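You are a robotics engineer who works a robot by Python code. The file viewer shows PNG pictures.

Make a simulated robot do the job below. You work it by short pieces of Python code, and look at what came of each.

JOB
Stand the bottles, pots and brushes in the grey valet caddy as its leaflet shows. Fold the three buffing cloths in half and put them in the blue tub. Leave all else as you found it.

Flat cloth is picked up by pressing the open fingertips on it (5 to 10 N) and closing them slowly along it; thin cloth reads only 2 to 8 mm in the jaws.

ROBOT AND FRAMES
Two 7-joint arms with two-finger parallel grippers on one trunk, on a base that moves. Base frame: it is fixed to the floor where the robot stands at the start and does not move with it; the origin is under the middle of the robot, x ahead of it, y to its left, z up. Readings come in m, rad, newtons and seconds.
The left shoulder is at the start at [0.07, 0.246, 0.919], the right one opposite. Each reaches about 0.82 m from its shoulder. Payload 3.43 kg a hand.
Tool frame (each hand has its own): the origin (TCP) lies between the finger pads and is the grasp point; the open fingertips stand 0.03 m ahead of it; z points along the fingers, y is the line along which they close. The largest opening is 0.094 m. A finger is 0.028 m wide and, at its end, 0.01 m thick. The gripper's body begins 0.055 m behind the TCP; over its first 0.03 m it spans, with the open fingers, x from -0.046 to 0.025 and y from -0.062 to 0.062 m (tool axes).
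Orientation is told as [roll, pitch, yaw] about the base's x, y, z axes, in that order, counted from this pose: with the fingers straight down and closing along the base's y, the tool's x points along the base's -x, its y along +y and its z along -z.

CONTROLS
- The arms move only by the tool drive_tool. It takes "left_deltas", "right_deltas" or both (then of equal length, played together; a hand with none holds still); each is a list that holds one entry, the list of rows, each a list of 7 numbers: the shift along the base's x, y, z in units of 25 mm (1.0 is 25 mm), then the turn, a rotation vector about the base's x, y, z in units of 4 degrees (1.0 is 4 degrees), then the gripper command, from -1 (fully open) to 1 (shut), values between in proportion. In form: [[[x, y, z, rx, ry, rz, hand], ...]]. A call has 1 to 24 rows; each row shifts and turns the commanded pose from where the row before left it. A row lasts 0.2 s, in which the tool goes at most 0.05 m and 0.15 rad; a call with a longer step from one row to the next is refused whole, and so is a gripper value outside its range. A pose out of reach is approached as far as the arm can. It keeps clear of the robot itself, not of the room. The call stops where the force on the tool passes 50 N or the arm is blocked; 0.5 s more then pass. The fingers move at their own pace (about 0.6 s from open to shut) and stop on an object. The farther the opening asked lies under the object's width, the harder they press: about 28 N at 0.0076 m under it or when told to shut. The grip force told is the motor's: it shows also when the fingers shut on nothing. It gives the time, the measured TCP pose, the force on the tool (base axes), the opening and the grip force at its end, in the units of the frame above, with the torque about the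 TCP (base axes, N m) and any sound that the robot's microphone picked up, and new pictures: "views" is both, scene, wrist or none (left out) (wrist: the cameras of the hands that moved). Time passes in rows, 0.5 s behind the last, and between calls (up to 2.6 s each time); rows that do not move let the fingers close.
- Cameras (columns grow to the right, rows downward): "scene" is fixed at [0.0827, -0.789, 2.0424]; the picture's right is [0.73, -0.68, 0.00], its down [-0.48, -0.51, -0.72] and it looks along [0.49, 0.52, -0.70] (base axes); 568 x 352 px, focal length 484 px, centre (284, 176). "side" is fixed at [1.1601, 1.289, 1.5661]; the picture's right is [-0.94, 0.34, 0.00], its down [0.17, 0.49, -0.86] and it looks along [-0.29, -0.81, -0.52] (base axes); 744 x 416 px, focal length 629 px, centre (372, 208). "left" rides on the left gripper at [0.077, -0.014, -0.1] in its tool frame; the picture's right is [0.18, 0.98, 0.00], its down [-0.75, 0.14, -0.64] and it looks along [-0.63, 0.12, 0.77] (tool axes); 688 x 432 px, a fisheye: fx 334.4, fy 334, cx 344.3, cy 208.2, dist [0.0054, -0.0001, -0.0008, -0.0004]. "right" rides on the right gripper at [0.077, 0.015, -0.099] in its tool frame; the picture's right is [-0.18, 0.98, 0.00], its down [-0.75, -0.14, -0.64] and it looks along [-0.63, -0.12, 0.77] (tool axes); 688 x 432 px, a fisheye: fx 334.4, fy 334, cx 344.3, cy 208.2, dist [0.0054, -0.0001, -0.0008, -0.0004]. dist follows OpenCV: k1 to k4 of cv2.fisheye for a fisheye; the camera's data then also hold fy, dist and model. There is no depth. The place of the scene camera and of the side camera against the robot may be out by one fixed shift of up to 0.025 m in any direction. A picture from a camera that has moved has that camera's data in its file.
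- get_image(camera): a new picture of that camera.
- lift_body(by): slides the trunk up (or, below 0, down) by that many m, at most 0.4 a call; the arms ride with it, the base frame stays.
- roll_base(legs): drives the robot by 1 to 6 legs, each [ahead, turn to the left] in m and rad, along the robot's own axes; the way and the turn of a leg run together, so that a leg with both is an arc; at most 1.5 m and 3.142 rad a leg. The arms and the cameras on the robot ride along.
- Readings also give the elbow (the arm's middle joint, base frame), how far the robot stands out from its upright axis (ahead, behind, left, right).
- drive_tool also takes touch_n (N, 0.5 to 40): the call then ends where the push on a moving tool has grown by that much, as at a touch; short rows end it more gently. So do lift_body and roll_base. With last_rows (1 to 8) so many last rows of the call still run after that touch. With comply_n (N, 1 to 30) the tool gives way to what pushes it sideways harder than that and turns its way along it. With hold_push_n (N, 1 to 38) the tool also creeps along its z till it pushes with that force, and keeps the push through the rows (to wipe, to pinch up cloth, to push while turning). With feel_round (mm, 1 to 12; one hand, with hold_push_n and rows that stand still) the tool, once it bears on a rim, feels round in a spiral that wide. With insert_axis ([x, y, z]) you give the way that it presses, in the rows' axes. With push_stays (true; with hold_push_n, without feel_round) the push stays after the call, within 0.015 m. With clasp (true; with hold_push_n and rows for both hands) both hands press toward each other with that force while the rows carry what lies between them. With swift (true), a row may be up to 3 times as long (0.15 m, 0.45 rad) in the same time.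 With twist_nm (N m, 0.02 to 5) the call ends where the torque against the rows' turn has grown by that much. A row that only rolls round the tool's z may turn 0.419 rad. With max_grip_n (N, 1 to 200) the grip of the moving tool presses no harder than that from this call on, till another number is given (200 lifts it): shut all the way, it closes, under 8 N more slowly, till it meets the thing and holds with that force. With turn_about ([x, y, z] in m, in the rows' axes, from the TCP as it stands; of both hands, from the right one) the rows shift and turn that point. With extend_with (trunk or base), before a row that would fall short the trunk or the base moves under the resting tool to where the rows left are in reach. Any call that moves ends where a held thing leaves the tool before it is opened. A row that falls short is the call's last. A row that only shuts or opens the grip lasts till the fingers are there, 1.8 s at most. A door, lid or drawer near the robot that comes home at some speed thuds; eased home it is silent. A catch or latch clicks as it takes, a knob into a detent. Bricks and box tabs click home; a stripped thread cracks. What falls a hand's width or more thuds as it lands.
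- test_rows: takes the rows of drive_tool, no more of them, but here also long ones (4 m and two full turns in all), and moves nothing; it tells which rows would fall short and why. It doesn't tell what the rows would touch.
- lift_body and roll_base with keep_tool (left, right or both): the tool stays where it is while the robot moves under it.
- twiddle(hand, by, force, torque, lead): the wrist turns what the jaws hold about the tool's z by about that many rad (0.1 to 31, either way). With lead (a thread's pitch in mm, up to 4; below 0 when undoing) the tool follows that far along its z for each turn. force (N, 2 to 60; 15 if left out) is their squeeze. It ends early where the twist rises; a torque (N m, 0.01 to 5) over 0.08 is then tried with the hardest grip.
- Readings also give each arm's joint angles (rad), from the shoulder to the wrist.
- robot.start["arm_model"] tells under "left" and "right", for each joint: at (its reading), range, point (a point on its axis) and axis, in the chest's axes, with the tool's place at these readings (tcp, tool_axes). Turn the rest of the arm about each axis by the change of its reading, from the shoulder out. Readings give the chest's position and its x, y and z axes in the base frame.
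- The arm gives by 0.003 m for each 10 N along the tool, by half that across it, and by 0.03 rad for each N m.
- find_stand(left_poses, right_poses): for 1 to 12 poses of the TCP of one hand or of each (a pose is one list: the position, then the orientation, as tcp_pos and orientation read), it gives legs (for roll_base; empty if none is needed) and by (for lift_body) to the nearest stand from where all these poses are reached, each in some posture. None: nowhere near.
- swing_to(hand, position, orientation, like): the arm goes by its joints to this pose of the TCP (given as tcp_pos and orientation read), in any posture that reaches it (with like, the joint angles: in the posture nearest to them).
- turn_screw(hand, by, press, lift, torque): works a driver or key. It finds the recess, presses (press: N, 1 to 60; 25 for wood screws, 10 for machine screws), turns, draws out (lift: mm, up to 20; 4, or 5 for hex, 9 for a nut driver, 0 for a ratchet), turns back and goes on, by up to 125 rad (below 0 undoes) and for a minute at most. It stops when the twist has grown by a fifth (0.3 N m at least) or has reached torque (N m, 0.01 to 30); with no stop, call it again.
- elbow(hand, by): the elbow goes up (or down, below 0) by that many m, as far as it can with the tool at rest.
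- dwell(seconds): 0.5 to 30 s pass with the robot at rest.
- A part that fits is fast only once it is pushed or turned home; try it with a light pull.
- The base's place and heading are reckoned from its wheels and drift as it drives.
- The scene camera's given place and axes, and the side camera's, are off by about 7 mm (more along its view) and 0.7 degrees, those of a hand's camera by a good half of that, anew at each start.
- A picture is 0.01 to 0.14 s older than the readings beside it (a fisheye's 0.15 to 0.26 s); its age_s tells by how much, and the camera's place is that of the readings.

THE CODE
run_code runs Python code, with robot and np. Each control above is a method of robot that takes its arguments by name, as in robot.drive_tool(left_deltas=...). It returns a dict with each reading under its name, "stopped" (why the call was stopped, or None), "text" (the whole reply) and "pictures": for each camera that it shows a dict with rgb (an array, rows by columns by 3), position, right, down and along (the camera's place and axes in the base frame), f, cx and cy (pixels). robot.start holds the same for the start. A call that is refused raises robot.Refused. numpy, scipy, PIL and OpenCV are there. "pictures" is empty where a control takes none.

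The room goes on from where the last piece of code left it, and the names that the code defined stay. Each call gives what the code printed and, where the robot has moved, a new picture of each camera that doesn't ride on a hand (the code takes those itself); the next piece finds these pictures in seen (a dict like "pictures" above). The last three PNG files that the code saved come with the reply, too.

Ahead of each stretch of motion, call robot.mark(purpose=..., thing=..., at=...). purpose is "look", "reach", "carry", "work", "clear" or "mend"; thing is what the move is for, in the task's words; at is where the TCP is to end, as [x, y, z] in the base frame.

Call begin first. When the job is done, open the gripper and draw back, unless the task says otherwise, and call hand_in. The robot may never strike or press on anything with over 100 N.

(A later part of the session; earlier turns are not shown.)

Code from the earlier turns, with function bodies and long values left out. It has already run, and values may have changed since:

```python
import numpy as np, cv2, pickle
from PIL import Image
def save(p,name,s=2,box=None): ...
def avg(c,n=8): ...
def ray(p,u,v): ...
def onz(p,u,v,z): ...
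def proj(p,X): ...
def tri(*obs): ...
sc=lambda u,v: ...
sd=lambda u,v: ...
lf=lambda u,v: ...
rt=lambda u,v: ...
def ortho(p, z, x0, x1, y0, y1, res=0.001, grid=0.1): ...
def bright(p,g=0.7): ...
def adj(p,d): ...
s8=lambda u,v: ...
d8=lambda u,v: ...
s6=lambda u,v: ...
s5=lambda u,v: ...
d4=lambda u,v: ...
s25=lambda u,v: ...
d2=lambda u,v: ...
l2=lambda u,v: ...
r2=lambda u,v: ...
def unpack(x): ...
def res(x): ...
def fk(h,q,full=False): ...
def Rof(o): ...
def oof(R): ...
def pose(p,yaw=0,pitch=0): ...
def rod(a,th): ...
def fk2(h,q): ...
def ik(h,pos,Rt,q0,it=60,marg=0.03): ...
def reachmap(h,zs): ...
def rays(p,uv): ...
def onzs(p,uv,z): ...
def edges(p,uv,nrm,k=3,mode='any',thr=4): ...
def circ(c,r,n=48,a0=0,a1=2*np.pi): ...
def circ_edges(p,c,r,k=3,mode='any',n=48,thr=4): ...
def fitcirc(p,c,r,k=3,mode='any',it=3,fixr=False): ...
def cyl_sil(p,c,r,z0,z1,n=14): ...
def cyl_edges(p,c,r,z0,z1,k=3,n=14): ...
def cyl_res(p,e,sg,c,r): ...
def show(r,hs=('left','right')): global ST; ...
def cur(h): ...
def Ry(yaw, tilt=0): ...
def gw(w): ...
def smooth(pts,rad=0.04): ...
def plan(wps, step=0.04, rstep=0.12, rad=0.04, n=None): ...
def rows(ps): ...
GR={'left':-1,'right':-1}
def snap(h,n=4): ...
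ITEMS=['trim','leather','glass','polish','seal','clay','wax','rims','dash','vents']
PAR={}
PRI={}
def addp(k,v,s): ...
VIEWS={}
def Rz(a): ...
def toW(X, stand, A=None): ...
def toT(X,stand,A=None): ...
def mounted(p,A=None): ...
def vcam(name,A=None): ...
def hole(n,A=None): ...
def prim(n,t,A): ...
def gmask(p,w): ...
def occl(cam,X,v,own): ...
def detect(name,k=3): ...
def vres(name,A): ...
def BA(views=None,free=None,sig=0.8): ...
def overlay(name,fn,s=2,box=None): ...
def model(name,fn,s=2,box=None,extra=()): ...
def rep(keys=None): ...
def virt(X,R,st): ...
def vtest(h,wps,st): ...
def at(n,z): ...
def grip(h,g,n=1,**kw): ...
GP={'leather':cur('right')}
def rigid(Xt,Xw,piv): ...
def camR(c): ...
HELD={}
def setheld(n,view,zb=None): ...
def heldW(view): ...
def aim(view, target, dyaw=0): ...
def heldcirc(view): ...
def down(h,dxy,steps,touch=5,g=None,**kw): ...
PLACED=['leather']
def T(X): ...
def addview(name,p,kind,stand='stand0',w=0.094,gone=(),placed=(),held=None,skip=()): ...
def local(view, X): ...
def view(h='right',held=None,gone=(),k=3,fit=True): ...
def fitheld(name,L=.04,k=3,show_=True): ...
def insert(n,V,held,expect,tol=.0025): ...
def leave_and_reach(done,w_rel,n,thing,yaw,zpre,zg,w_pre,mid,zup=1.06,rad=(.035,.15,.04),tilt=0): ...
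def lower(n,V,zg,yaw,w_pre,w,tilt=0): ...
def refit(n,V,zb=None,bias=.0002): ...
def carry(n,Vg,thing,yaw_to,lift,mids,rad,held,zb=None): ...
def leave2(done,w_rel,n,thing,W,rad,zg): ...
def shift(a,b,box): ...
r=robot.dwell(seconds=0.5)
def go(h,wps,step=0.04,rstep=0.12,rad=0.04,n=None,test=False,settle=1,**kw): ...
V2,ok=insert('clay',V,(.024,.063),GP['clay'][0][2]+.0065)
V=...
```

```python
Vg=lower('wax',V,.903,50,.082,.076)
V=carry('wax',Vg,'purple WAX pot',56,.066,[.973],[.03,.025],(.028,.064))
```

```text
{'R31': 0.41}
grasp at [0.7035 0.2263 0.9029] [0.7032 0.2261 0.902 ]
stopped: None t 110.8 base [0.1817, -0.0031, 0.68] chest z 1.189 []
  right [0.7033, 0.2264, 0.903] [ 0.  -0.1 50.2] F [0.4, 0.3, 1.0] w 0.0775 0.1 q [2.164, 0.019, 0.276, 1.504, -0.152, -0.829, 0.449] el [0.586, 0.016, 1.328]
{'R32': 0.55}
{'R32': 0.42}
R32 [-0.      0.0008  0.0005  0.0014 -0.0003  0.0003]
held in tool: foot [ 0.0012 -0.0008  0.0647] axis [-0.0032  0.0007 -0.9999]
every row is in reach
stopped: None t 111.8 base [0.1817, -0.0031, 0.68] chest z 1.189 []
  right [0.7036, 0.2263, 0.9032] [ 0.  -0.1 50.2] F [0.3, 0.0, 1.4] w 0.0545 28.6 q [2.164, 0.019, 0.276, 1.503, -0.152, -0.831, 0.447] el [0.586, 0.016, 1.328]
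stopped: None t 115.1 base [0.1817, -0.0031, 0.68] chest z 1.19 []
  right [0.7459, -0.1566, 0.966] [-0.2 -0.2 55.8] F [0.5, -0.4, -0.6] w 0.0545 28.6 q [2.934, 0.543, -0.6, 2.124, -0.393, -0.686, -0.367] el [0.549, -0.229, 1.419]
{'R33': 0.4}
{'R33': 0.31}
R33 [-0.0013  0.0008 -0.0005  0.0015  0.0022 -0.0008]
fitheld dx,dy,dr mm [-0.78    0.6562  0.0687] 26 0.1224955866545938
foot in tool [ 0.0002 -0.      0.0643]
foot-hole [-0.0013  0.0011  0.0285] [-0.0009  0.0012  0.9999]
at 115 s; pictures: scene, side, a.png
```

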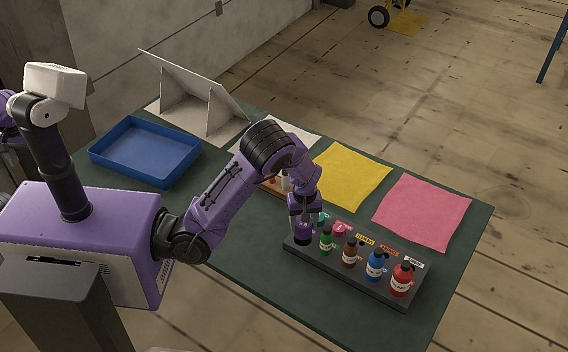

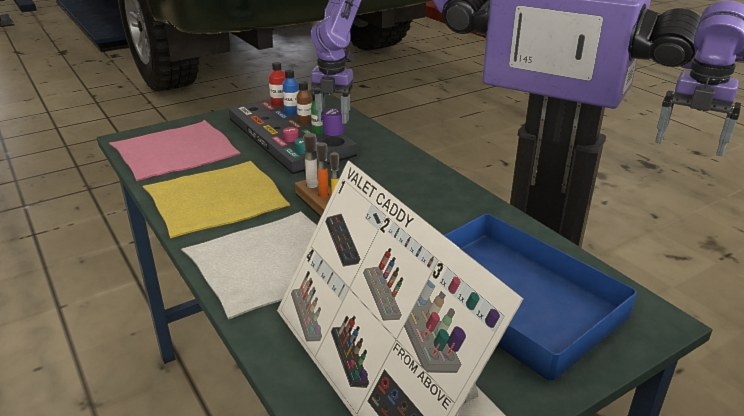

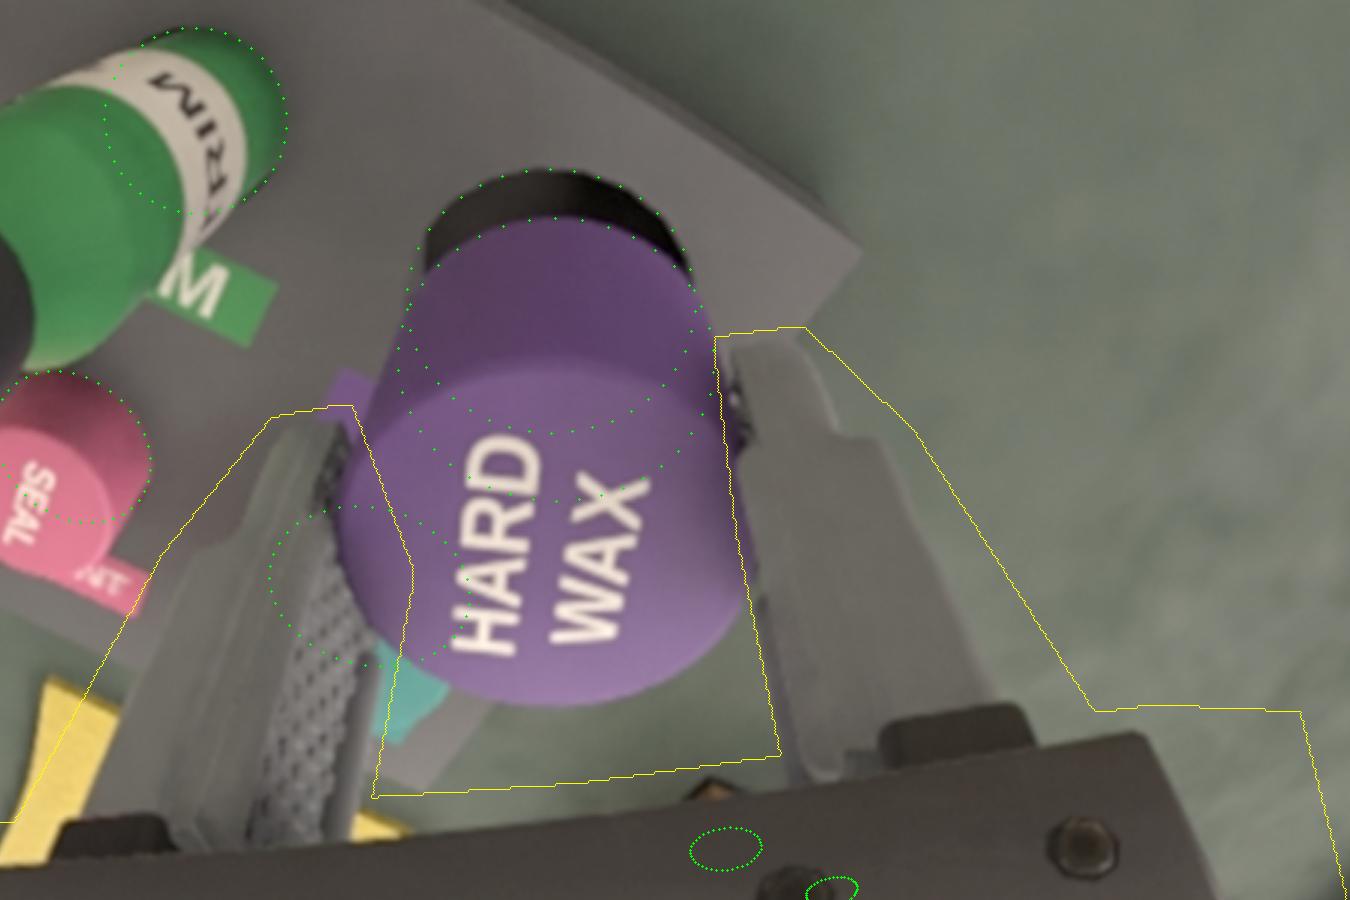

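```python
detect0=detect
def detect(name,k=3):
    detect0(name,k);v=VIEWS[name]
    if v['kind'] in 'SD': return
    cam=vcam(name);m=gmask(v['p'],v['w'])
    for n in v['placed']:
        c,r=prim('h'+n,'hole',PAR);X=circ(c,r,36);uv=proj(cam,X);tt=np.roll(uv,-1,0)-np.roll(uv,1,0);nr=np.c_[tt[:,1],-tt[:,0]];nr/=np.linalg.norm(nr,axis=1)[:,None]
        d=cam['position'][:2]-c[:2];cs=((X[:,:2]-c[:2])@d)/r/np.linalg.norm(d)
        ok=(cs>r/np.linalg.norm(d)+.15)&(uv[:,0]>4)&(uv[:,0]<684)&(uv[:,1]>4)&(uv[:,1]<428)&(np.hypot(uv[:,0]-344,uv[:,1]-208)<360)
        ok[ok]&=m[uv[ok,1].astype(int),uv[ok,0].astype(int)]==0;ok&=~occl(cam,X,v,n)
        if ok.sum()<5: continue
        e,o2,b=edges(cam,uv[ok],nr[ok],k,'any',5)
        if o2.sum()>4: v['ob'].append(('h'+n,'hole',0,e[o2]))
for k in (4,2): detect(V,k);BA([V],['v'+V]);print(PAR['v'+V],heldW(V)[0]-hole('hwax'))
overlay(V,'a.png',4,(130,0,460,200))
```

```text
{'R33': 0.27}
[-0.0011  0.0008 -0.0006  0.0015  0.0021 -0.0008] [-0.0011  0.0011  0.0284]
{'R33': 0.29}
[-0.0011  0.0007 -0.0005  0.0014  0.0021 -0.0006] [-0.0011  0.0011  0.0285]
at 115 s; pictures: a.png
```

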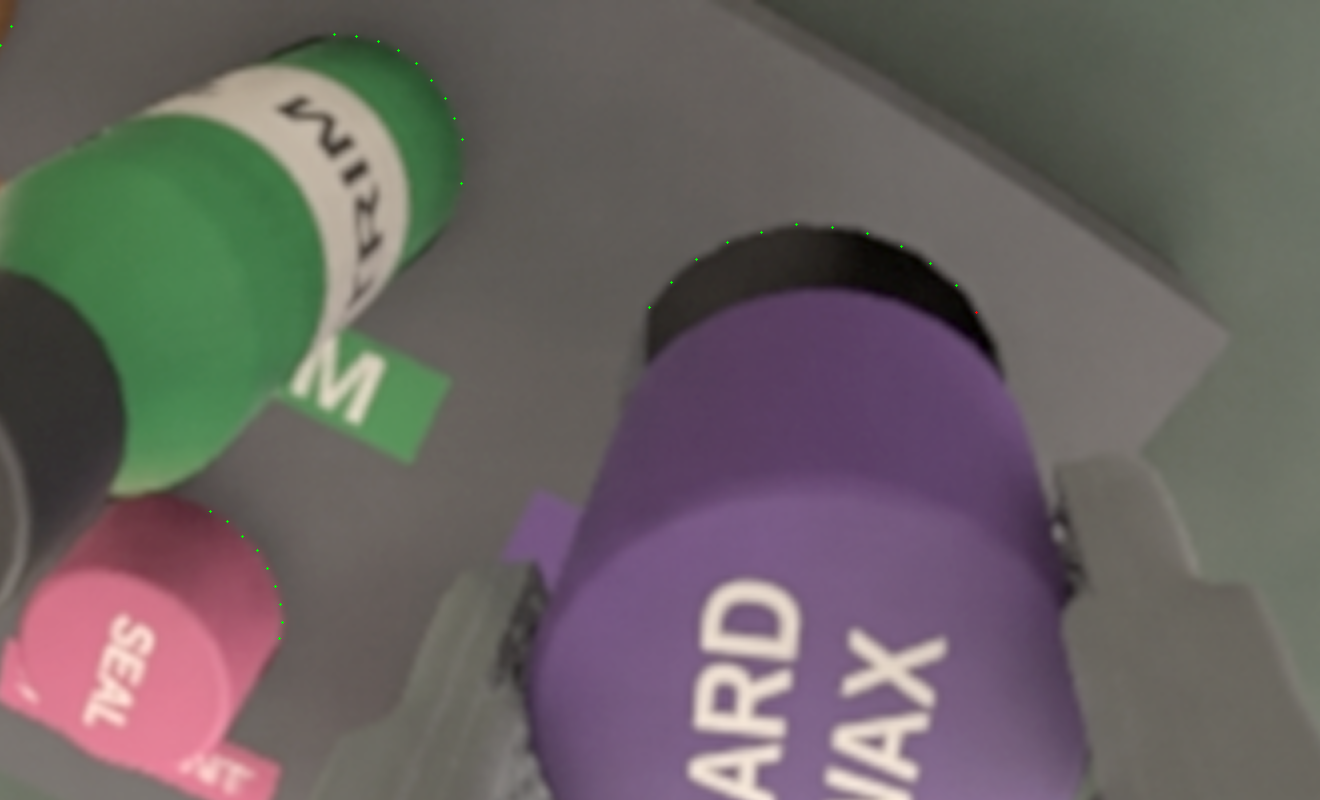

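```python
V2,ok=insert('wax',V,(.028,.064),GP['wax'][0][2]+.0068);print(ok)
save(bright(snap('right')),'b.png')
# brush shapes from earlier views, for the next grasps
for nm in ('R13','R17','R25','R31'):
    c=vcam(nm);print(nm,c['position'])
def tall(nm,n,fn):
    c=vcam(nm);d=PAR[n][:2]-c['position'][:2];d/=np.linalg.norm(d);t=np.array([-d[1],d[0]])
    zs=np.arange(1.01,.83,-.0002);ss=np.arange(.03,-.03,-.0002);Zz,Ss=np.meshgrid(zs,ss,indexing='ij')
    X=np.c_[PAR[n][0]+Ss.ravel()*t[0],PAR[n][1]+Ss.ravel()*t[1],Zz.ravel()];uv=(proj(c,X)-.5).astype(np.float32)
    im=cv2.remap(bright(c),uv[:,0].reshape(Zz.shape),uv[:,1].reshape(Zz.shape),cv2.INTER_CUBIC)
    for z in np.arange(.84,1.01,.01): r_=int((1.01-z)/.0002);cv2.line(im,(0,r_),(20,r_),(0,255,255));cv2.putText(im,'%.2f'%z,(22,r_+4),0,.4,(0,255,255))
    cv2.line(im,(150,0),(150,900),(0,255,0));return im
Image.fromarray(np.hstack([tall('R25','vents',0),tall('R31','vents',0),tall('R17','dash',0),tall('R13','rims',0),tall('D1','rims',0)])).save('a.png')
```

```text
stopped: None t 116.3 base [0.1817, -0.0031, 0.68] chest z 1.1897 []
  right [0.7472, -0.1576, 0.9444] [-0.2 -0.1 55.7] F [0.2, -0.1, -0.5] w 0.0545 27.9 q [2.843, 0.543, -0.592, 2.108, -0.365, -0.602, -0.428] el [0.565, -0.216, 1.411]
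{'R34': 0.28}
{'R34': 0.28}
R34 [-0.0007 -0.0009  0.0003 -0.0011  0.0005 -0.0015]
foot-hole [ 0.0009 -0.002   0.0077] [-0.0028  0.005   0.9999]
stopped: stopped in row 15 (right hand): the force on the tool changed by as much as was asked; the commanded pose now lies on the row's line, as far along as the tool got t 119.8 base [0.1817, -0.0031, 0.68] chest z 1.1896 []
  right [0.7453, -0.1561, 0.9103] [-0.2 -0.2 55.7] F [0.9, -1.1, 0.9] w 0.0545 28.0 q [2.728, 0.583, -0.559, 2.089, -0.407, -0.499, -0.435] el [0.588, -0.208, 1.393]
  T [0.12, 0.1, -0.01]
sank 0.03410000000000002 above expected 0.00029999999999996696
True
R13 [0.6777 0.0982 1.1358]
R17 [0.7386 0.2294 1.141 ]
R25 [0.6637 0.0783 1.0506]
R31 [0.6374 0.1877 1.054 ]
at 120 s; pictures: scene, side, b.png, a.png
```

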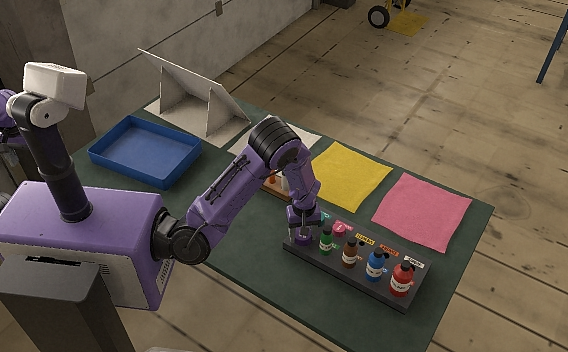

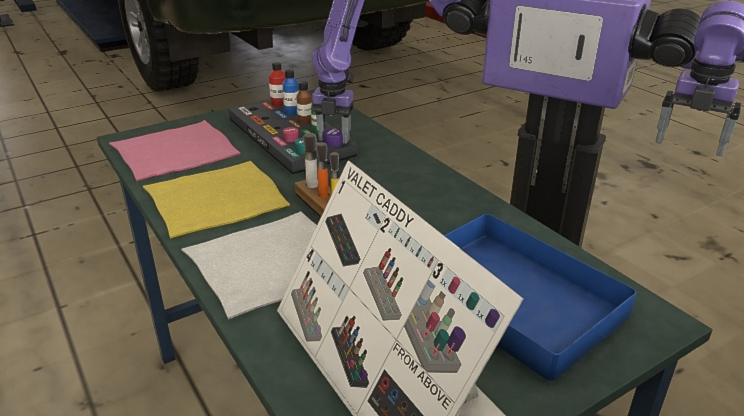

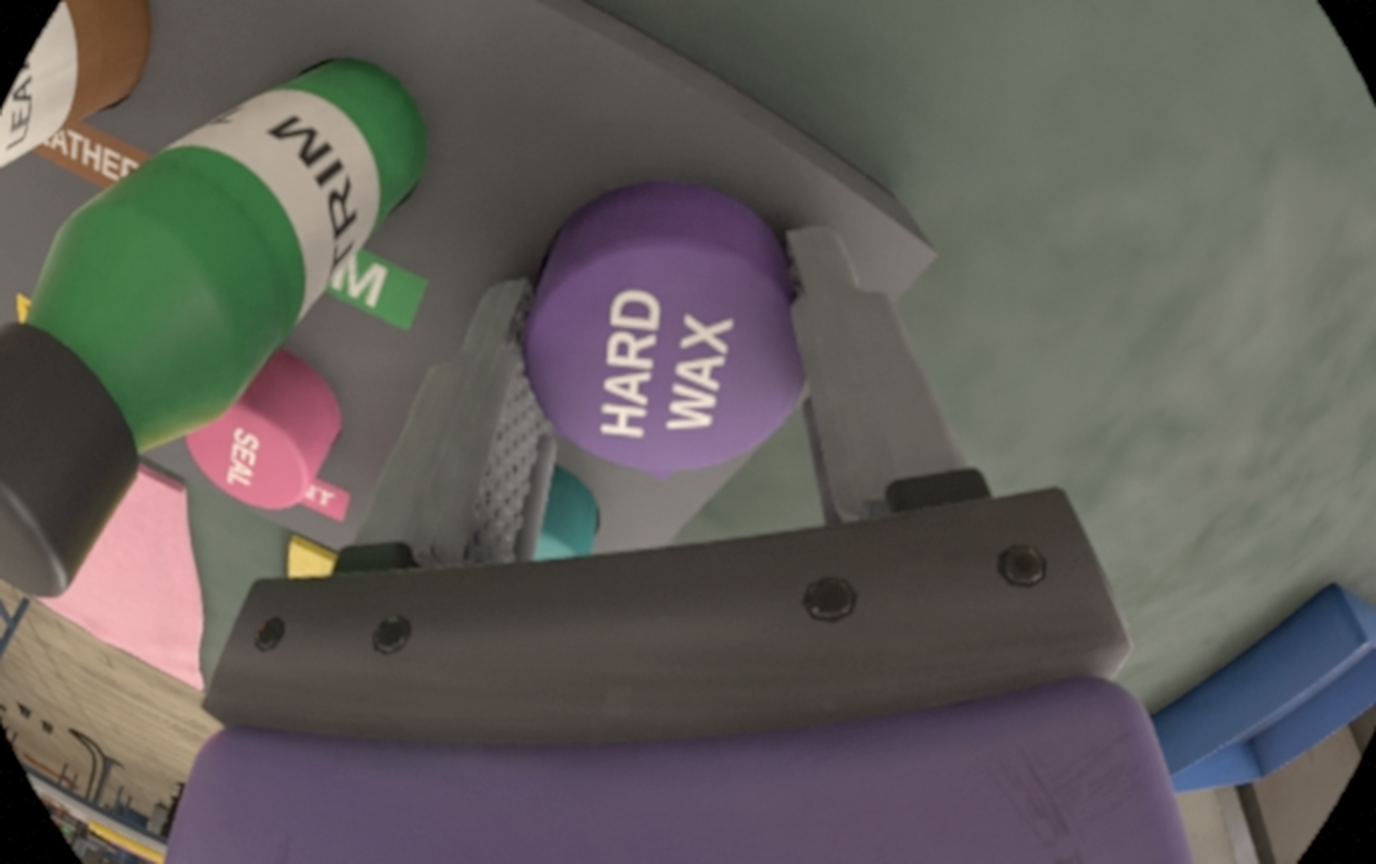

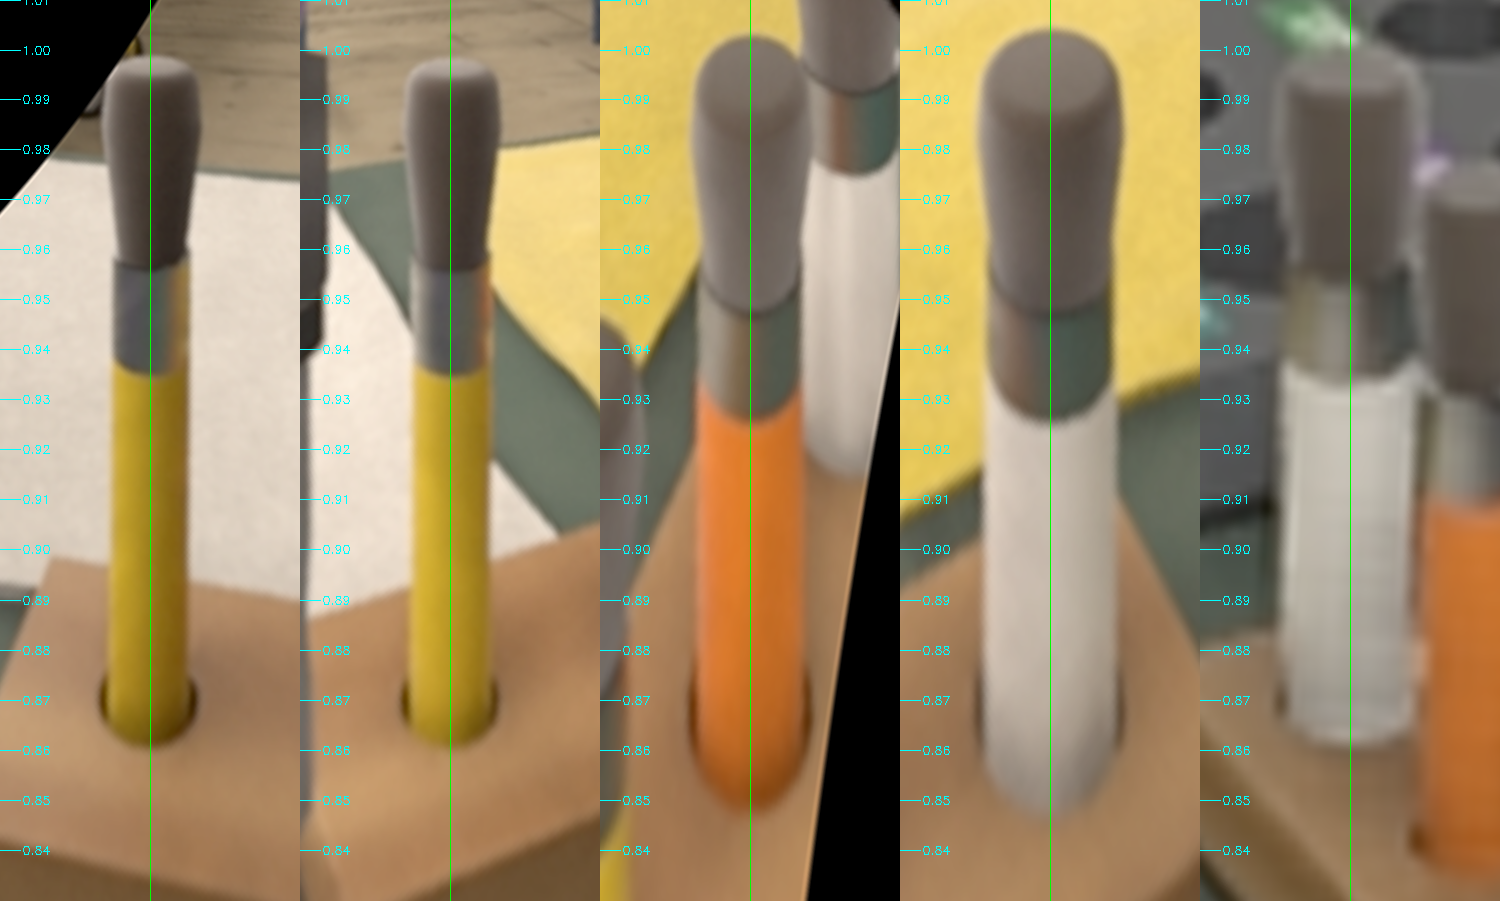

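```python
for n in ITEMS[7:]: PAR[n][2]=.996;PRI[n][0][2]=.996
p,R=cur('right');tp=T(at('rims',1.05))
W=[(np.r_[p[:2],1.04],R,gw(.07)),(np.r_[tp[:2],1.075],Ry(58),gw(.06)),(tp,Ry(58),gw(.06))]
V=leave2(('wax','purple WAX pot'),.07,'rims','white RIMS brush',W,[.05,.03],.951)
if V:
    SD=BA(list(VIEWS)[-14:],['rims','dash','vents','mright']+['v'+k for k in list(VIEWS)[-14:]]);rep(['rims','dash','vents','mright']);model(V,'a.png')
```

```text
every row is in reach
stopped: None t 120.3 base [0.1817, -0.0031, 0.68] chest z 1.1897 []
  right [0.7454, -0.156, 0.9102] [-0.2 -0.2 55.7] F [0.6, -0.8, 0.5] w 0.0705 0.1 q [2.726, 0.583, -0.559, 2.089, -0.408, -0.497, -0.435] el [0.588, -0.208, 1.393]
stopped: None t 123.0 base [0.1817, -0.0031, 0.68] chest z 1.1897 []
  right [0.8599, 0.0409, 1.0486] [-0.2  0.1 58.3] F [0.2, 0.0, 1.2] w 0.0591 0.1 q [2.47, 0.209, -0.213, 1.436, 0.288, -1.182, -0.291] el [0.584, -0.074, 1.392]
{'R35': 0.41}
{'R35': 0.23}
R35 [-0.      0.0002  0.      0.0005  0.0002 -0.0002]
{'R20': 0.15, 'R21': 0.26, 'R22': 0.32, 'R23': 0.12, 'R24': 0.08, 'R25': 0.19, 'R26': 0.19, 'R29': 0.16, 'R30': 0.18, 'R31': 0.3, 'R32': 0.26, 'R33': 0.35, 'R34': 0.29, 'R35': 0.21}
rims [0.859  0.0486 0.9951 0.0131] [0.0003 0.0003 0.01   0.0001]
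dash [0.8466 0.1025 0.9949 0.0103] [0.0004 0.0002 0.01   0.0001]
vents [0.834  0.1562 0.9949 0.0078] [0.0005 0.0002 0.01   0.0001]
mright [-0.0035  0.0045  0.0052  0.0027 -0.0052  0.0059] [0.0003 0.0003 0.0002 0.0011 0.0014 0.0009]
at 123 s; pictures: scene, side, a.png
```

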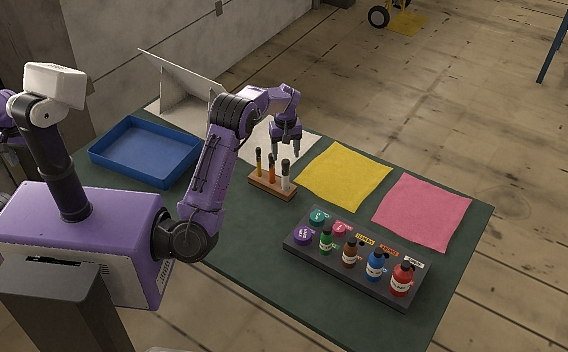

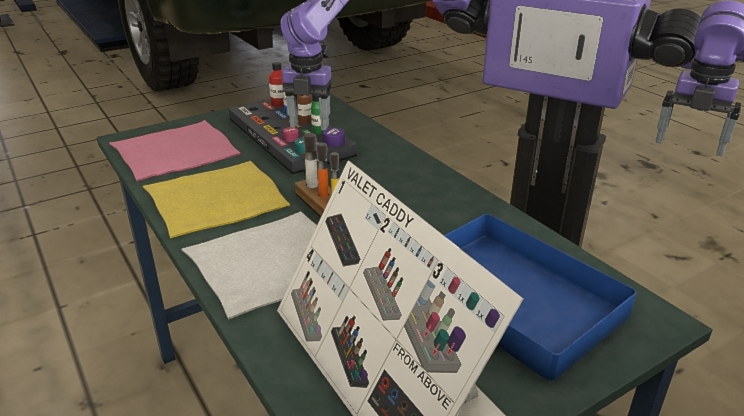

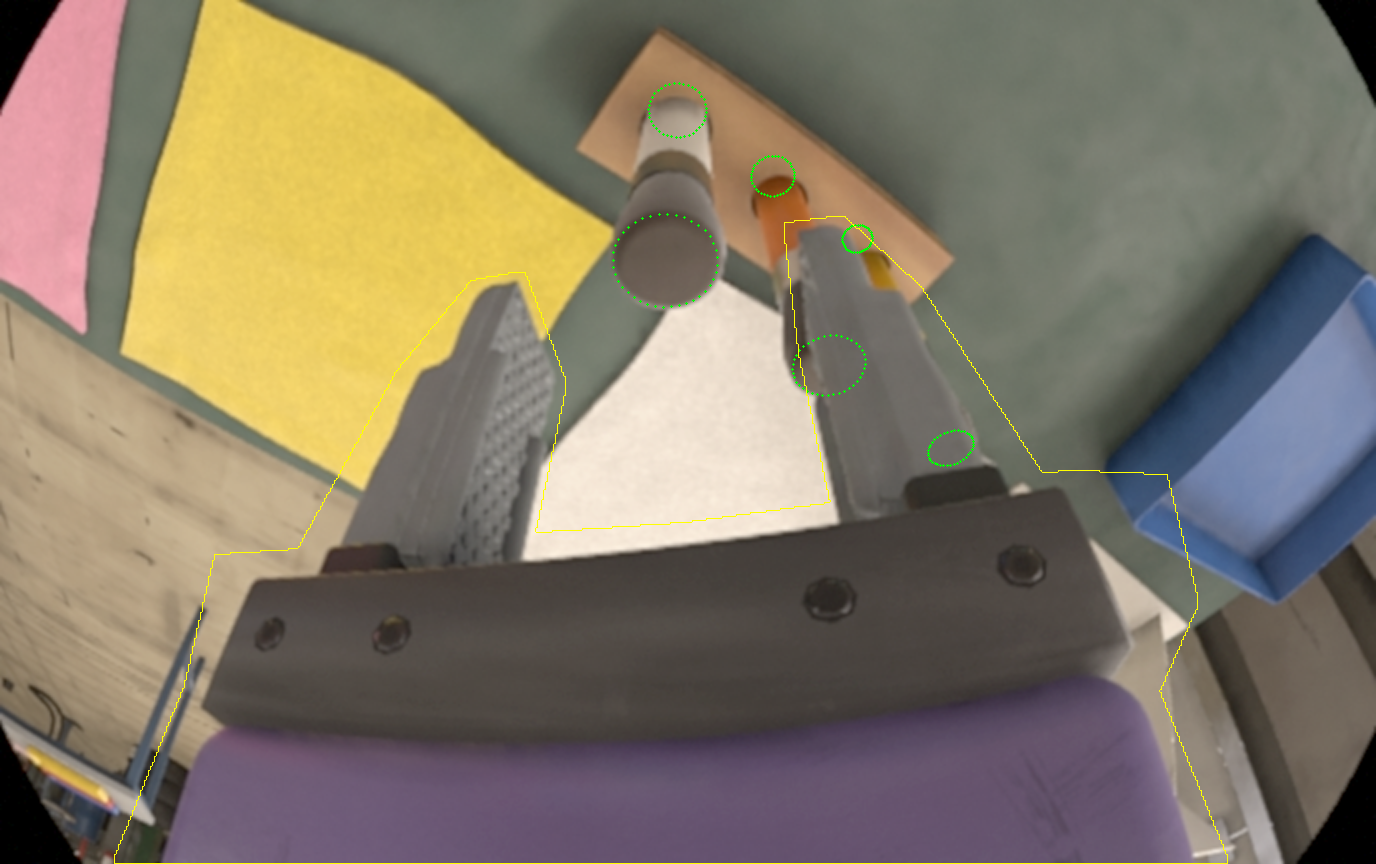

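```python
SD=BA();rep(['mright','caddy','stand1','ztab','rims','dash','vents'])
Vg=lower('rims',V,.951,58,.052,.044)
model(Vg,'a.png')
```

```text
{'S0': 0.13, 'S2': 0.13, 'S1': 0.13, 'D1': 0.14, 'L0': 0.13, 'L1': 0.17, 'L2': 0.19, 'R0': 0.31, 'R1': 0.21, 'R2': 0.18, 'R3': 0.16, 'R5': 0.12, 'L5': 0.2, 'R6': 0.13, 'R7': 0.13, 'R8': 0.2, 'R9': 0.29, 'R11': 0.1, 'R12': 0.15, 'R13': 0.21, 'R14': 0.22, 'R15': 0.1, 'R16': 0.13, 'R17': 0.38, 'R18': 0.37, 'R19': 0.08, 'R20': 0.13, 'R21': 0.23, 'R22': 0.31, 'R23': 0.13, 'R24': 0.08, 'R25': 0.28, 'R26': 0.23, 'R29': 0.18, 'R30': 0.26, 'R31': 0.29, 'R32': 0.32, 'R33': 0.31, 'R34': 0.33, 'R35': 0.2}
mright [-0.004   0.0043  0.0045 -0.0002 -0.0041  0.0043] [0.0003 0.0003 0.0017 0.0005 0.0007 0.0007]
caddy [ 0.7847 -0.3048  0.8741  0.2342] [0.0005 0.0005 0.0017 0.0011]
stand1 [-0.0011 -0.0011  0.0149  0.0011] [0.0004 0.0006 0.0008 0.0004]
ztab [0.8404] [0.0017]
rims [0.8588 0.0498 0.9932 0.0131] [0.0006 0.0006 0.01   0.0001]
dash [0.8466 0.1037 0.9928 0.0104] [0.0006 0.0006 0.01   0.0001]
vents [0.834  0.1574 0.9924 0.0079] [0.0006 0.0006 0.01   0.    ]
{'R35': 0.2}
grasp at [0.8597 0.041  0.9499] [0.8605 0.0407 0.9499]
stopped: None t 124.7 base [0.1817, -0.0031, 0.68] chest z 1.1897 []
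  right [0.8608, 0.0405, 0.9503] [ 0.3  0.1 57.8] F [-0.2, 0.0, 0.7] w 0.045 0.1 q [2.271, 0.246, -0.182, 1.428, 0.237, -0.96, -0.367] el [0.617, -0.06, 1.348]
{'R36': 0.29}
{'R36': 0.28}
R36 [-0.0002 -0.      0.      0.      0.0002 -0.0003]
at 125 s; pictures: scene, side, a.png
```

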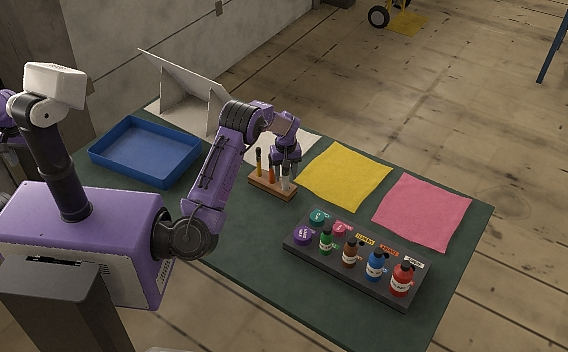

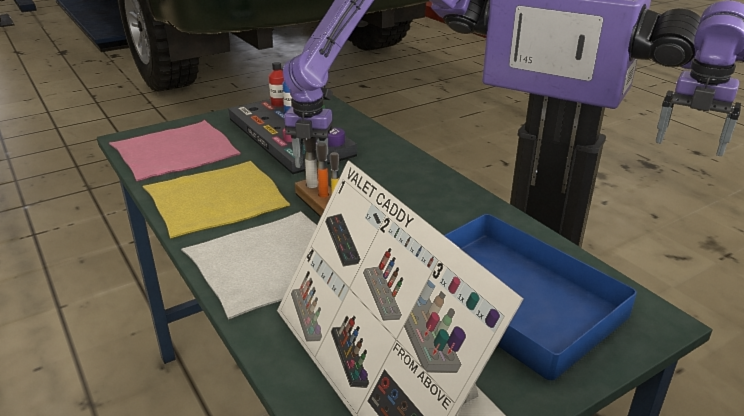

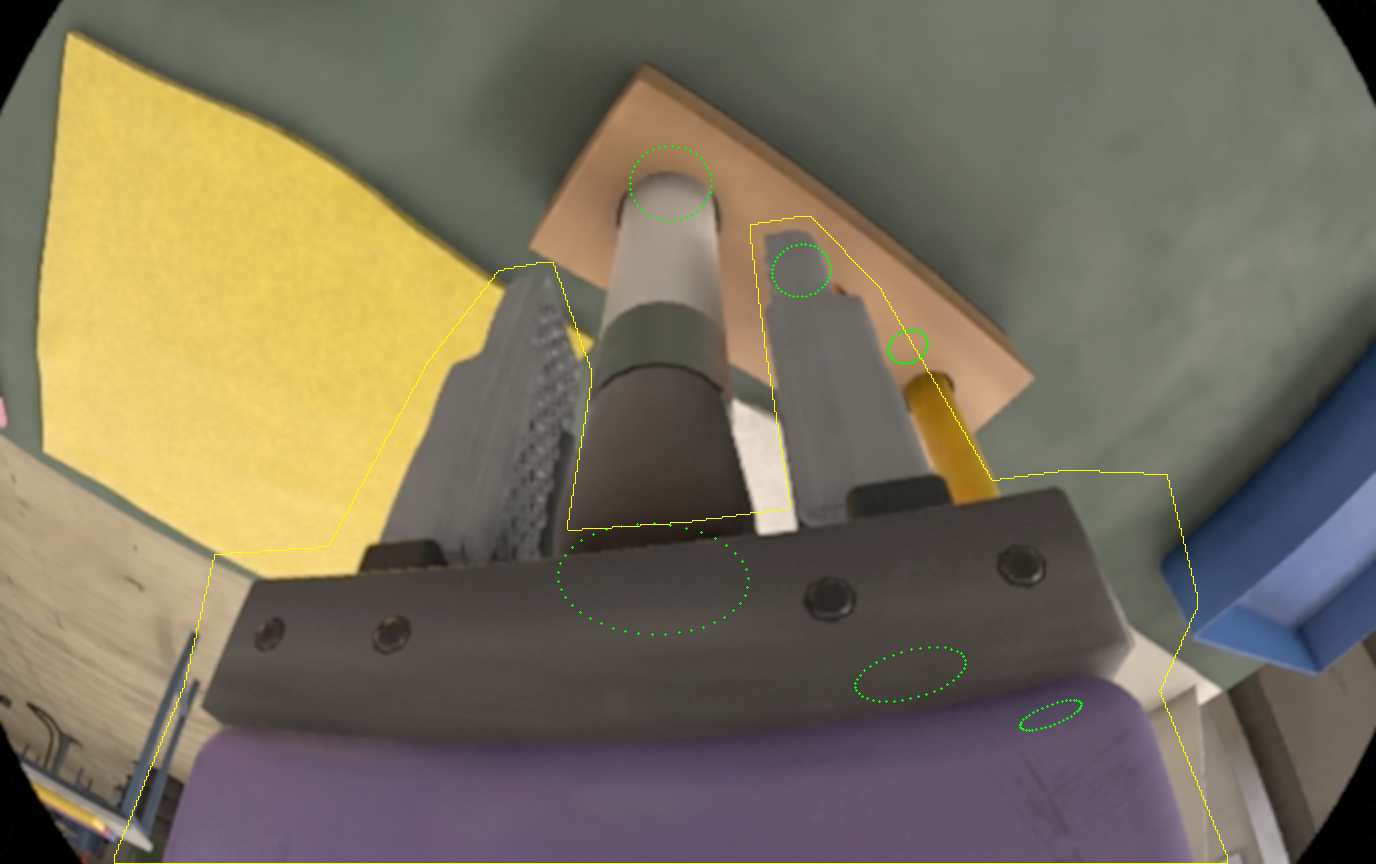

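```python
def carryb(n,Vg,thing,held,zb=.846):
    setheld(n,Vg,zb)
    p,R_=cur('right')
    t,R=aim(Vg,hole('h'+n)+[0,0,.03])
    W=[(p+[0,0,.08],R_,1),(np.r_[t[:2]+[.008,.05],p[2]+.08],R,1),(np.r_[t[:2],p[2]+.078],R,1),(t,R,1)];rad=[.035,.04,.015]
    tx=go('right',W+[(t-[0,0,.06],R,1)],rad=rad+[.01],test=True);print(tx)
    if tx!='every row is in reach': return None
    grip('right',1);GP[n]=cur('right')
    robot.mark(purpose='carry',thing=thing,at=list(t-[0,0,.058]))
    r=go('right',W,rad=rad,step=.035)
    V=view(held=held,gone=[n]);model(V,'a.png',4,(200,30,480,270),extra=heldcirc(V));x,db=fitheld(V,k=4)
    print('foot-hole',heldW(V)[0]-hole('h'+n))
    return V
V=carryb('rims',Vg,'white RIMS brush',(.014,.106))
print(shift(VIEWS[Vg]['p'],VIEWS[V]['p'],(312,140,350,200)))
D4=avg('side');S4=avg('scene')
def over(p,kind,X,fn,s=12,hw=28):
    c=adj(p,PAR['m'+kind]);uv=proj(c,X[0][0])[0];x0,y0=int(uv[0]-hw),int(uv[1]-hw)
    im=cv2.resize(bright(p)[y0:y0+2*hw,x0:x0+2*hw],None,fx=s,fy=s,interpolation=cv2.INTER_CUBIC)
    for cc,r in X:
        for q in proj(c,circ(cc,r,30)): cv2.circle(im,(int((q[0]-x0)*s),int((q[1]-y0)*s)),1,(0,255,0),-1)
    return im
X=heldcirc(V)+[prim('hrims','hole',PAR)]
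Image.fromarray(np.hstack([over(D4,'D',X,0),over(S4,'S',X,0)])).save('b.png')
```

```text
held in tool: foot [-0.0004 -0.0004  0.1054] axis [ 0.002   0.0052 -1.    ]
every row is in reach
stopped: None t 125.4 base [0.1817, -0.0031, 0.68] chest z 1.1897 []
  right [0.8603, 0.0403, 0.95] [ 0.3  0.1 57.8] F [-0.5, -0.4, 1.0] w 0.0281 28.3 q [2.271, 0.246, -0.182, 1.429, 0.237, -0.958, -0.367] el [0.617, -0.06, 1.348]
stopped: None t 129.7 base [0.1817, -0.0031, 0.68] chest z 1.19 []
  right [0.8996, -0.4515, 1.008] [ 0.2  0.2 57.8] F [-0.5, 0.0, 0.6] w 0.0281 28.2 q [2.656, 1.059, -0.798, 0.829, 0.187, -1.436, -1.049] el [0.613, -0.304, 1.29]
{'R37': 0.16}
{'R37': 0.17}
R37 [ 0.0003  0.0002  0.0005  0.0013 -0.0003 -0.0005]
fitheld dx,dy,dr mm [-0.6862 -0.3253  0.0664] 32 0.06496211409614991
foot-hole [ 0.0009 -0.0003  0.0302]
(0.951, array([-1.3069,  4.053 ], dtype=float32))
at 130 s; pictures: scene, side, a.png, b.png
```

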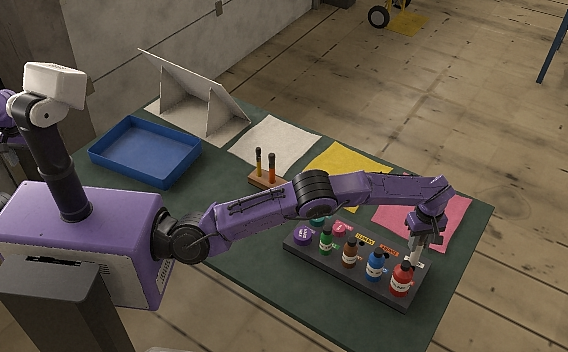

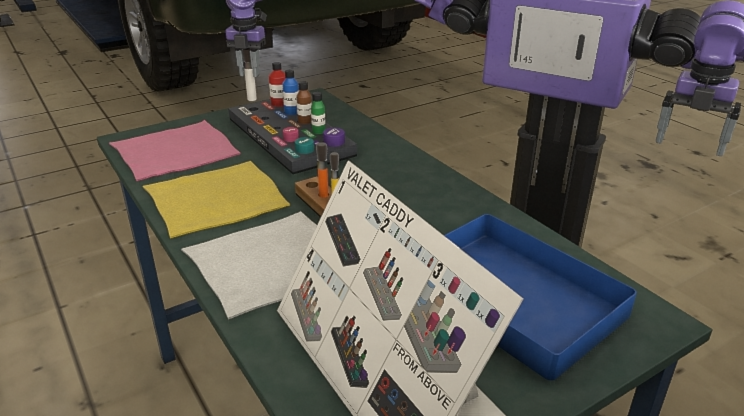

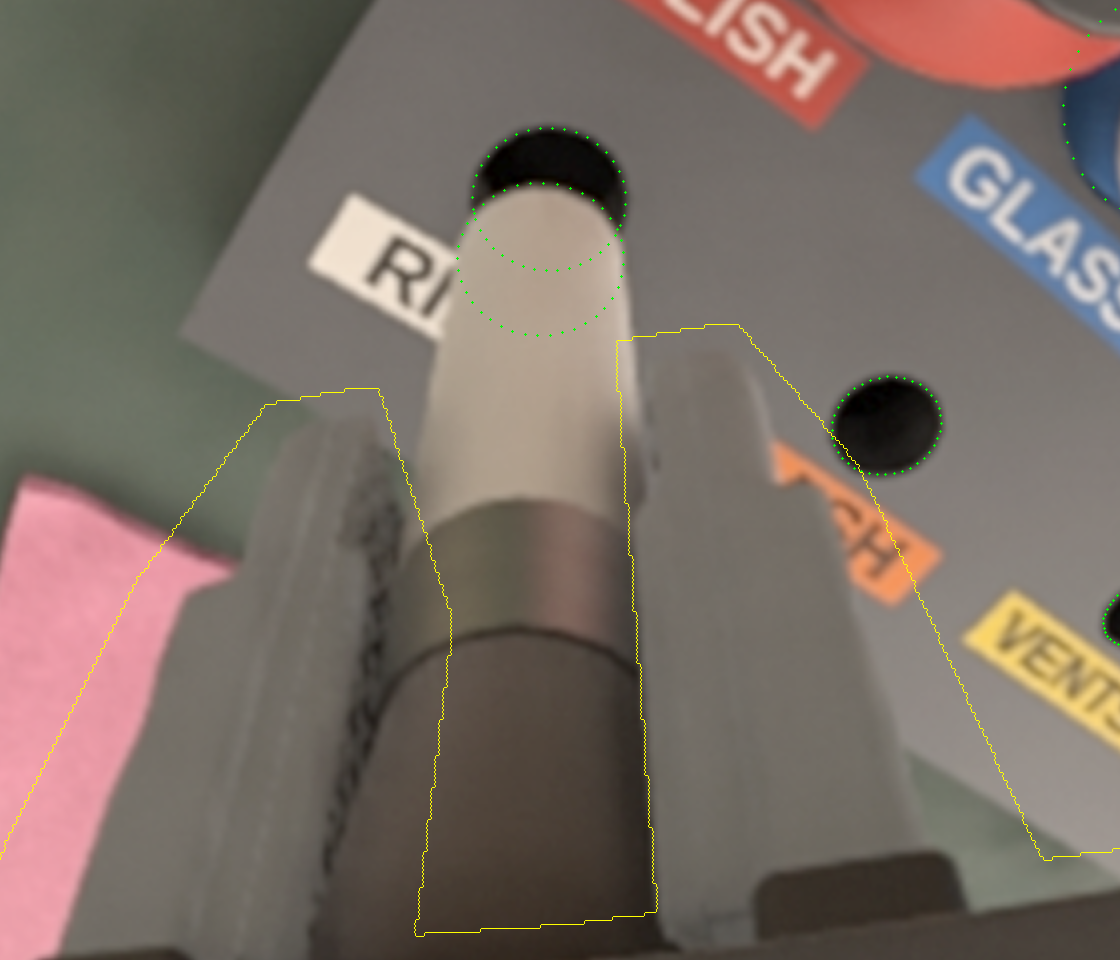

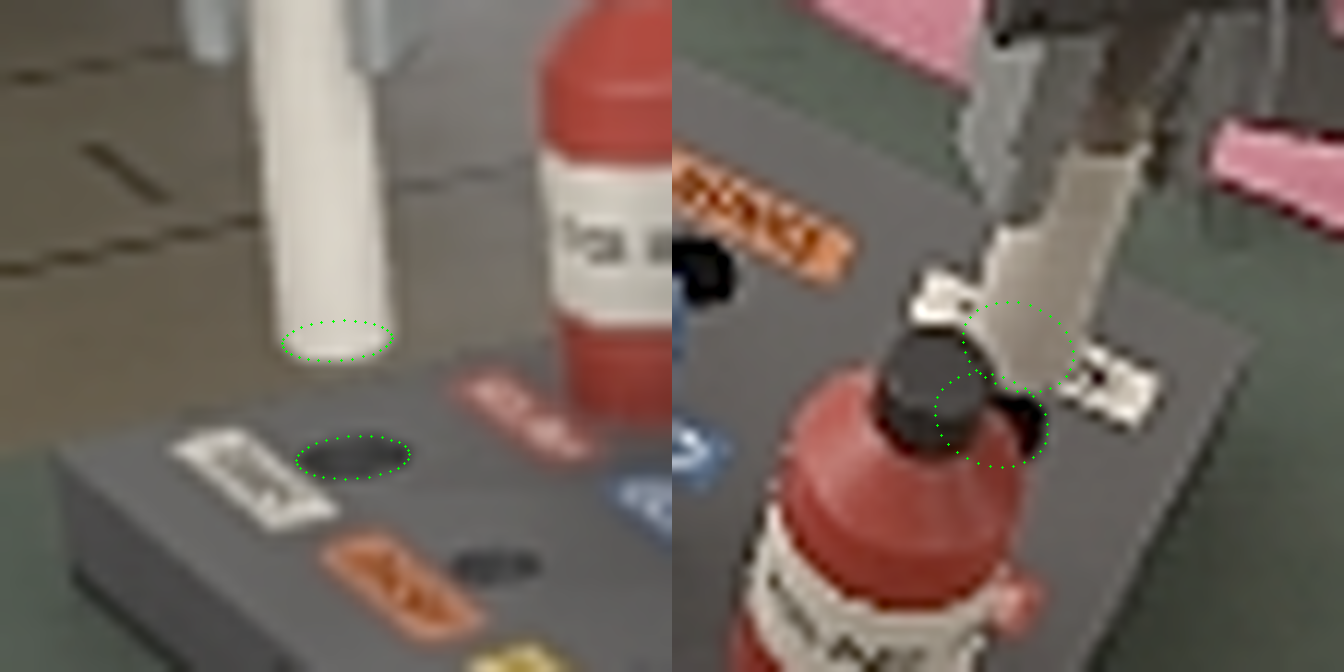

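```python
x,db=fitheld(V);HELD['b']=HELD['b']+db
V2,ok=insert('rims',V,(.014,.106),GP['rims'][0][2]+.0003);print(ok)
save(bright(snap('right')),'a.png')
```

```text
fitheld dx,dy,dr mm [-0.6862 -0.3253  0.0664] 32 0.06496211409614991
stopped: None t 131.1 base [0.1817, -0.0031, 0.68] chest z 1.19 []
  right [0.8983, -0.4511, 0.9844] [ 0.2  0.2 57.8] F [0.8, -0.2, 0.6] w 0.0281 27.9 q [2.62, 1.086, -0.771, 0.843, 0.166, -1.379, -1.07] el [0.615, -0.306, 1.281]
{'R38': 0.2}
{'R38': 0.19}
R38 [-0.0001 -0.0001  0.0005  0.0011  0.0003 -0.001 ]
foot-hole [-0.0005  0.      0.0063] [-0.0006  0.0016  1.0001]
stopped: stopped in row 15 (right hand): the force on the tool changed by as much as was asked; the commanded pose now lies on the row's line, as far along as the tool got t 134.6 base [0.1817, -0.0031, 0.68] chest z 1.1899 []
  right [0.8989, -0.451, 0.951] [ 0.1  0.2 57.8] F [0.7, -1.7, 3.0] w 0.0281 28.2 q [2.519, 1.141, -0.681, 0.815, 0.136, -1.323, -1.087] el [0.621, -0.308, 1.261]
  T [0.14, 0.02, 0.0]
sank 0.033400000000000096 above expected 0.0007000000000000339
True
at 135 s; pictures: scene, side, a.png
```

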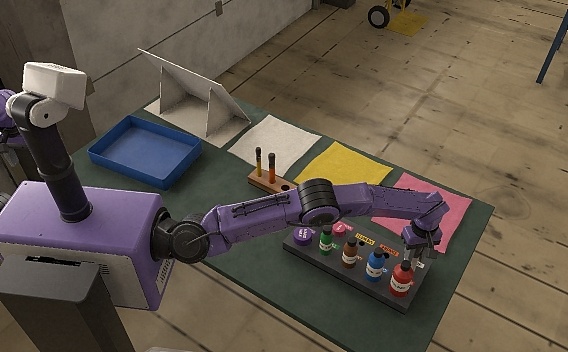

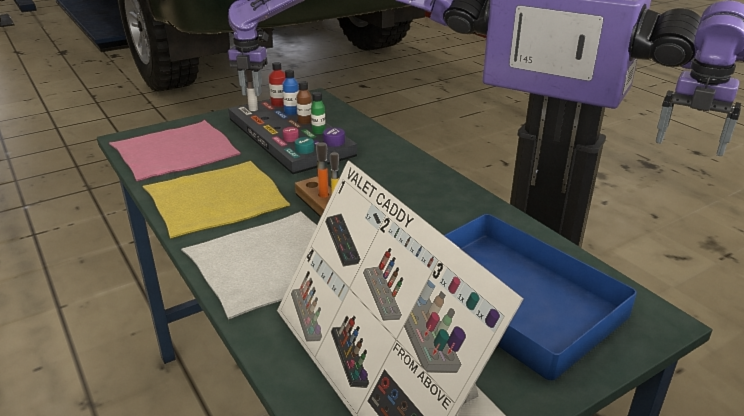

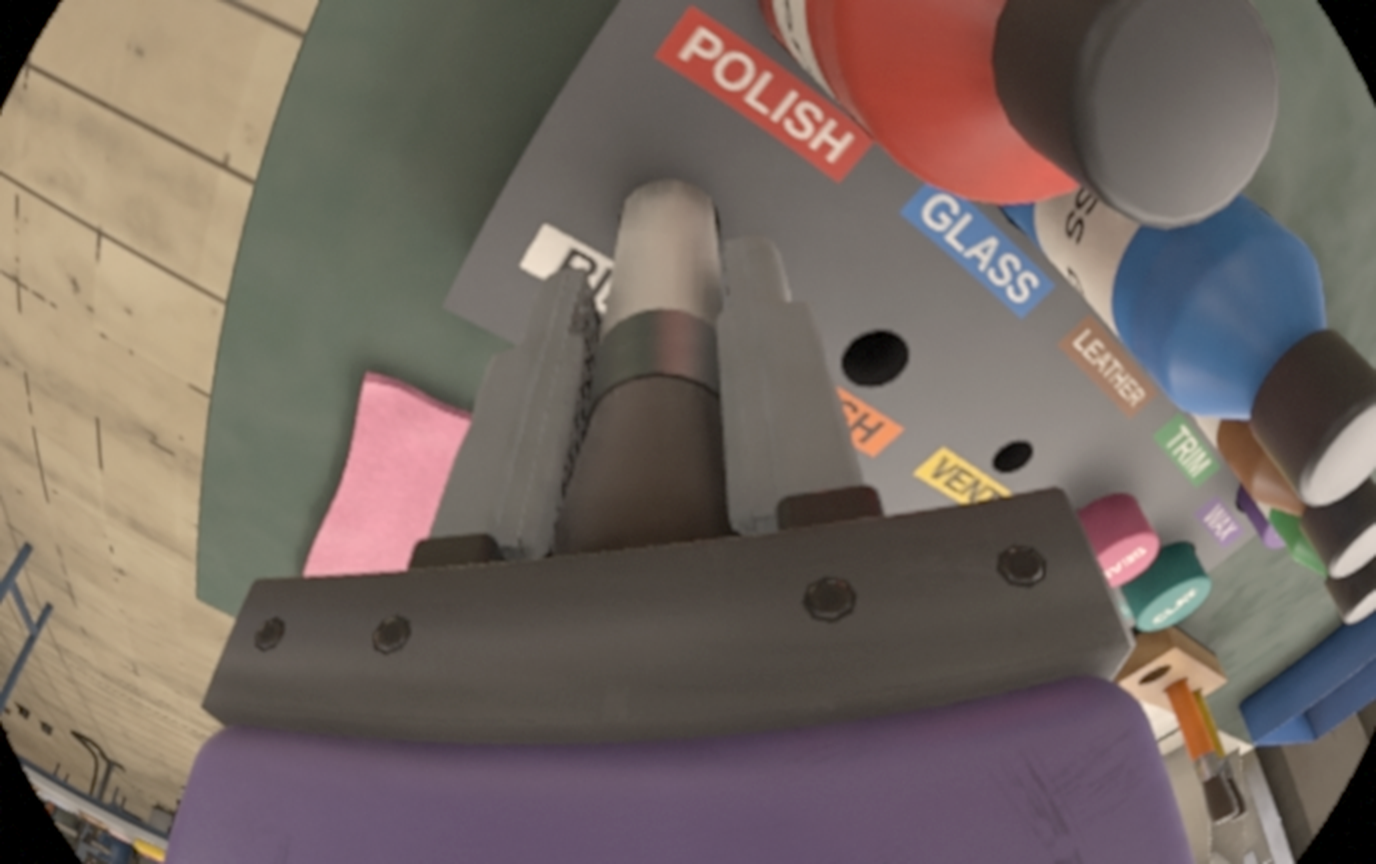

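```python
p,R=cur('right');tp=T(at('dash',1.05))
W=[(np.r_[p[:2],1.065],R,gw(.044)),(np.r_[tp[:2],1.07],Ry(58),gw(.052)),(tp,Ry(58),gw(.052))]
V=leave2(('rims','white RIMS brush'),.044,'dash','orange DASH brush',W,[.03,.03],.951)
if V: model(V,'a.png')
D5=avg('side');addview('D5',D5,'D',placed=PLACED);VIEWS['D5']['ob']=[]
def tall2(nm,xy,z1=1.01):
    c=vcam(nm);d=xy-c['position'][:2];d/=np.linalg.norm(d);t=np.array([-d[1],d[0]])
    zs=np.arange(z1,z1-.18,-.0002);ss=np.arange(.03,-.03,-.0002);Zz,Ss=np.meshgrid(zs,ss,indexing='ij')
    X=np.c_[xy[0]+Ss.ravel()*t[0],xy[1]+Ss.ravel()*t[1],Zz.ravel()];uv=(proj(c,X)-.5).astype(np.float32)
    im=cv2.remap(bright(c),uv[:,0].reshape(Zz.shape),uv[:,1].reshape(Zz.shape),cv2.INTER_CUBIC)
    for z in np.arange(z1-.17,z1,.01): r_=int((z1-z)/.0002);cv2.line(im,(0,r_),(20,r_),(0,255,255));cv2.putText(im,'%.2f'%z,(22,r_+4),0,.4,(0,255,255))
    cv2.line(im,(150,0),(150,900),(0,255,0));return im
Image.fromarray(np.hstack([tall2('D1',PAR['rims'][:2]),tall2('D5',hole('hrims')[:2]),tall2('D1',PAR['leather'][:2]),tall2('D5',hole('hleather')[:2])])).save('b.png')
```

```text
every row is in reach
stopped: None t 135.2 base [0.1817, -0.0031, 0.68] chest z 1.1899 []
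  right [0.8989, -0.4511, 0.9496] [ 0.1  0.3 57.8] F [0.6, -1.2, 0.8] w 0.0443 0.0 q [2.52, 1.14, -0.684, 0.82, 0.134, -1.318, -1.087] el [0.621, -0.308, 1.261]
stopped: None t 138.9 base [0.1817, -0.0031, 0.68] chest z 1.1897 []
  right [0.8488, 0.0941, 1.0494] [ 0.4 -0.3 57.8] F [0.8, 0.2, 0.8] w 0.0502 0.1 q [2.393, 0.024, -0.271, 1.372, 0.541, -1.227, -0.309] el [0.567, -0.022, 1.382]
{'R39': 1.8}
{'R39': 1.76}
R39 [ 0.0002 -0.0001  0.     -0.0001 -0.0003  0.    ]
at 139 s; pictures: scene, side, a.png, b.png
```

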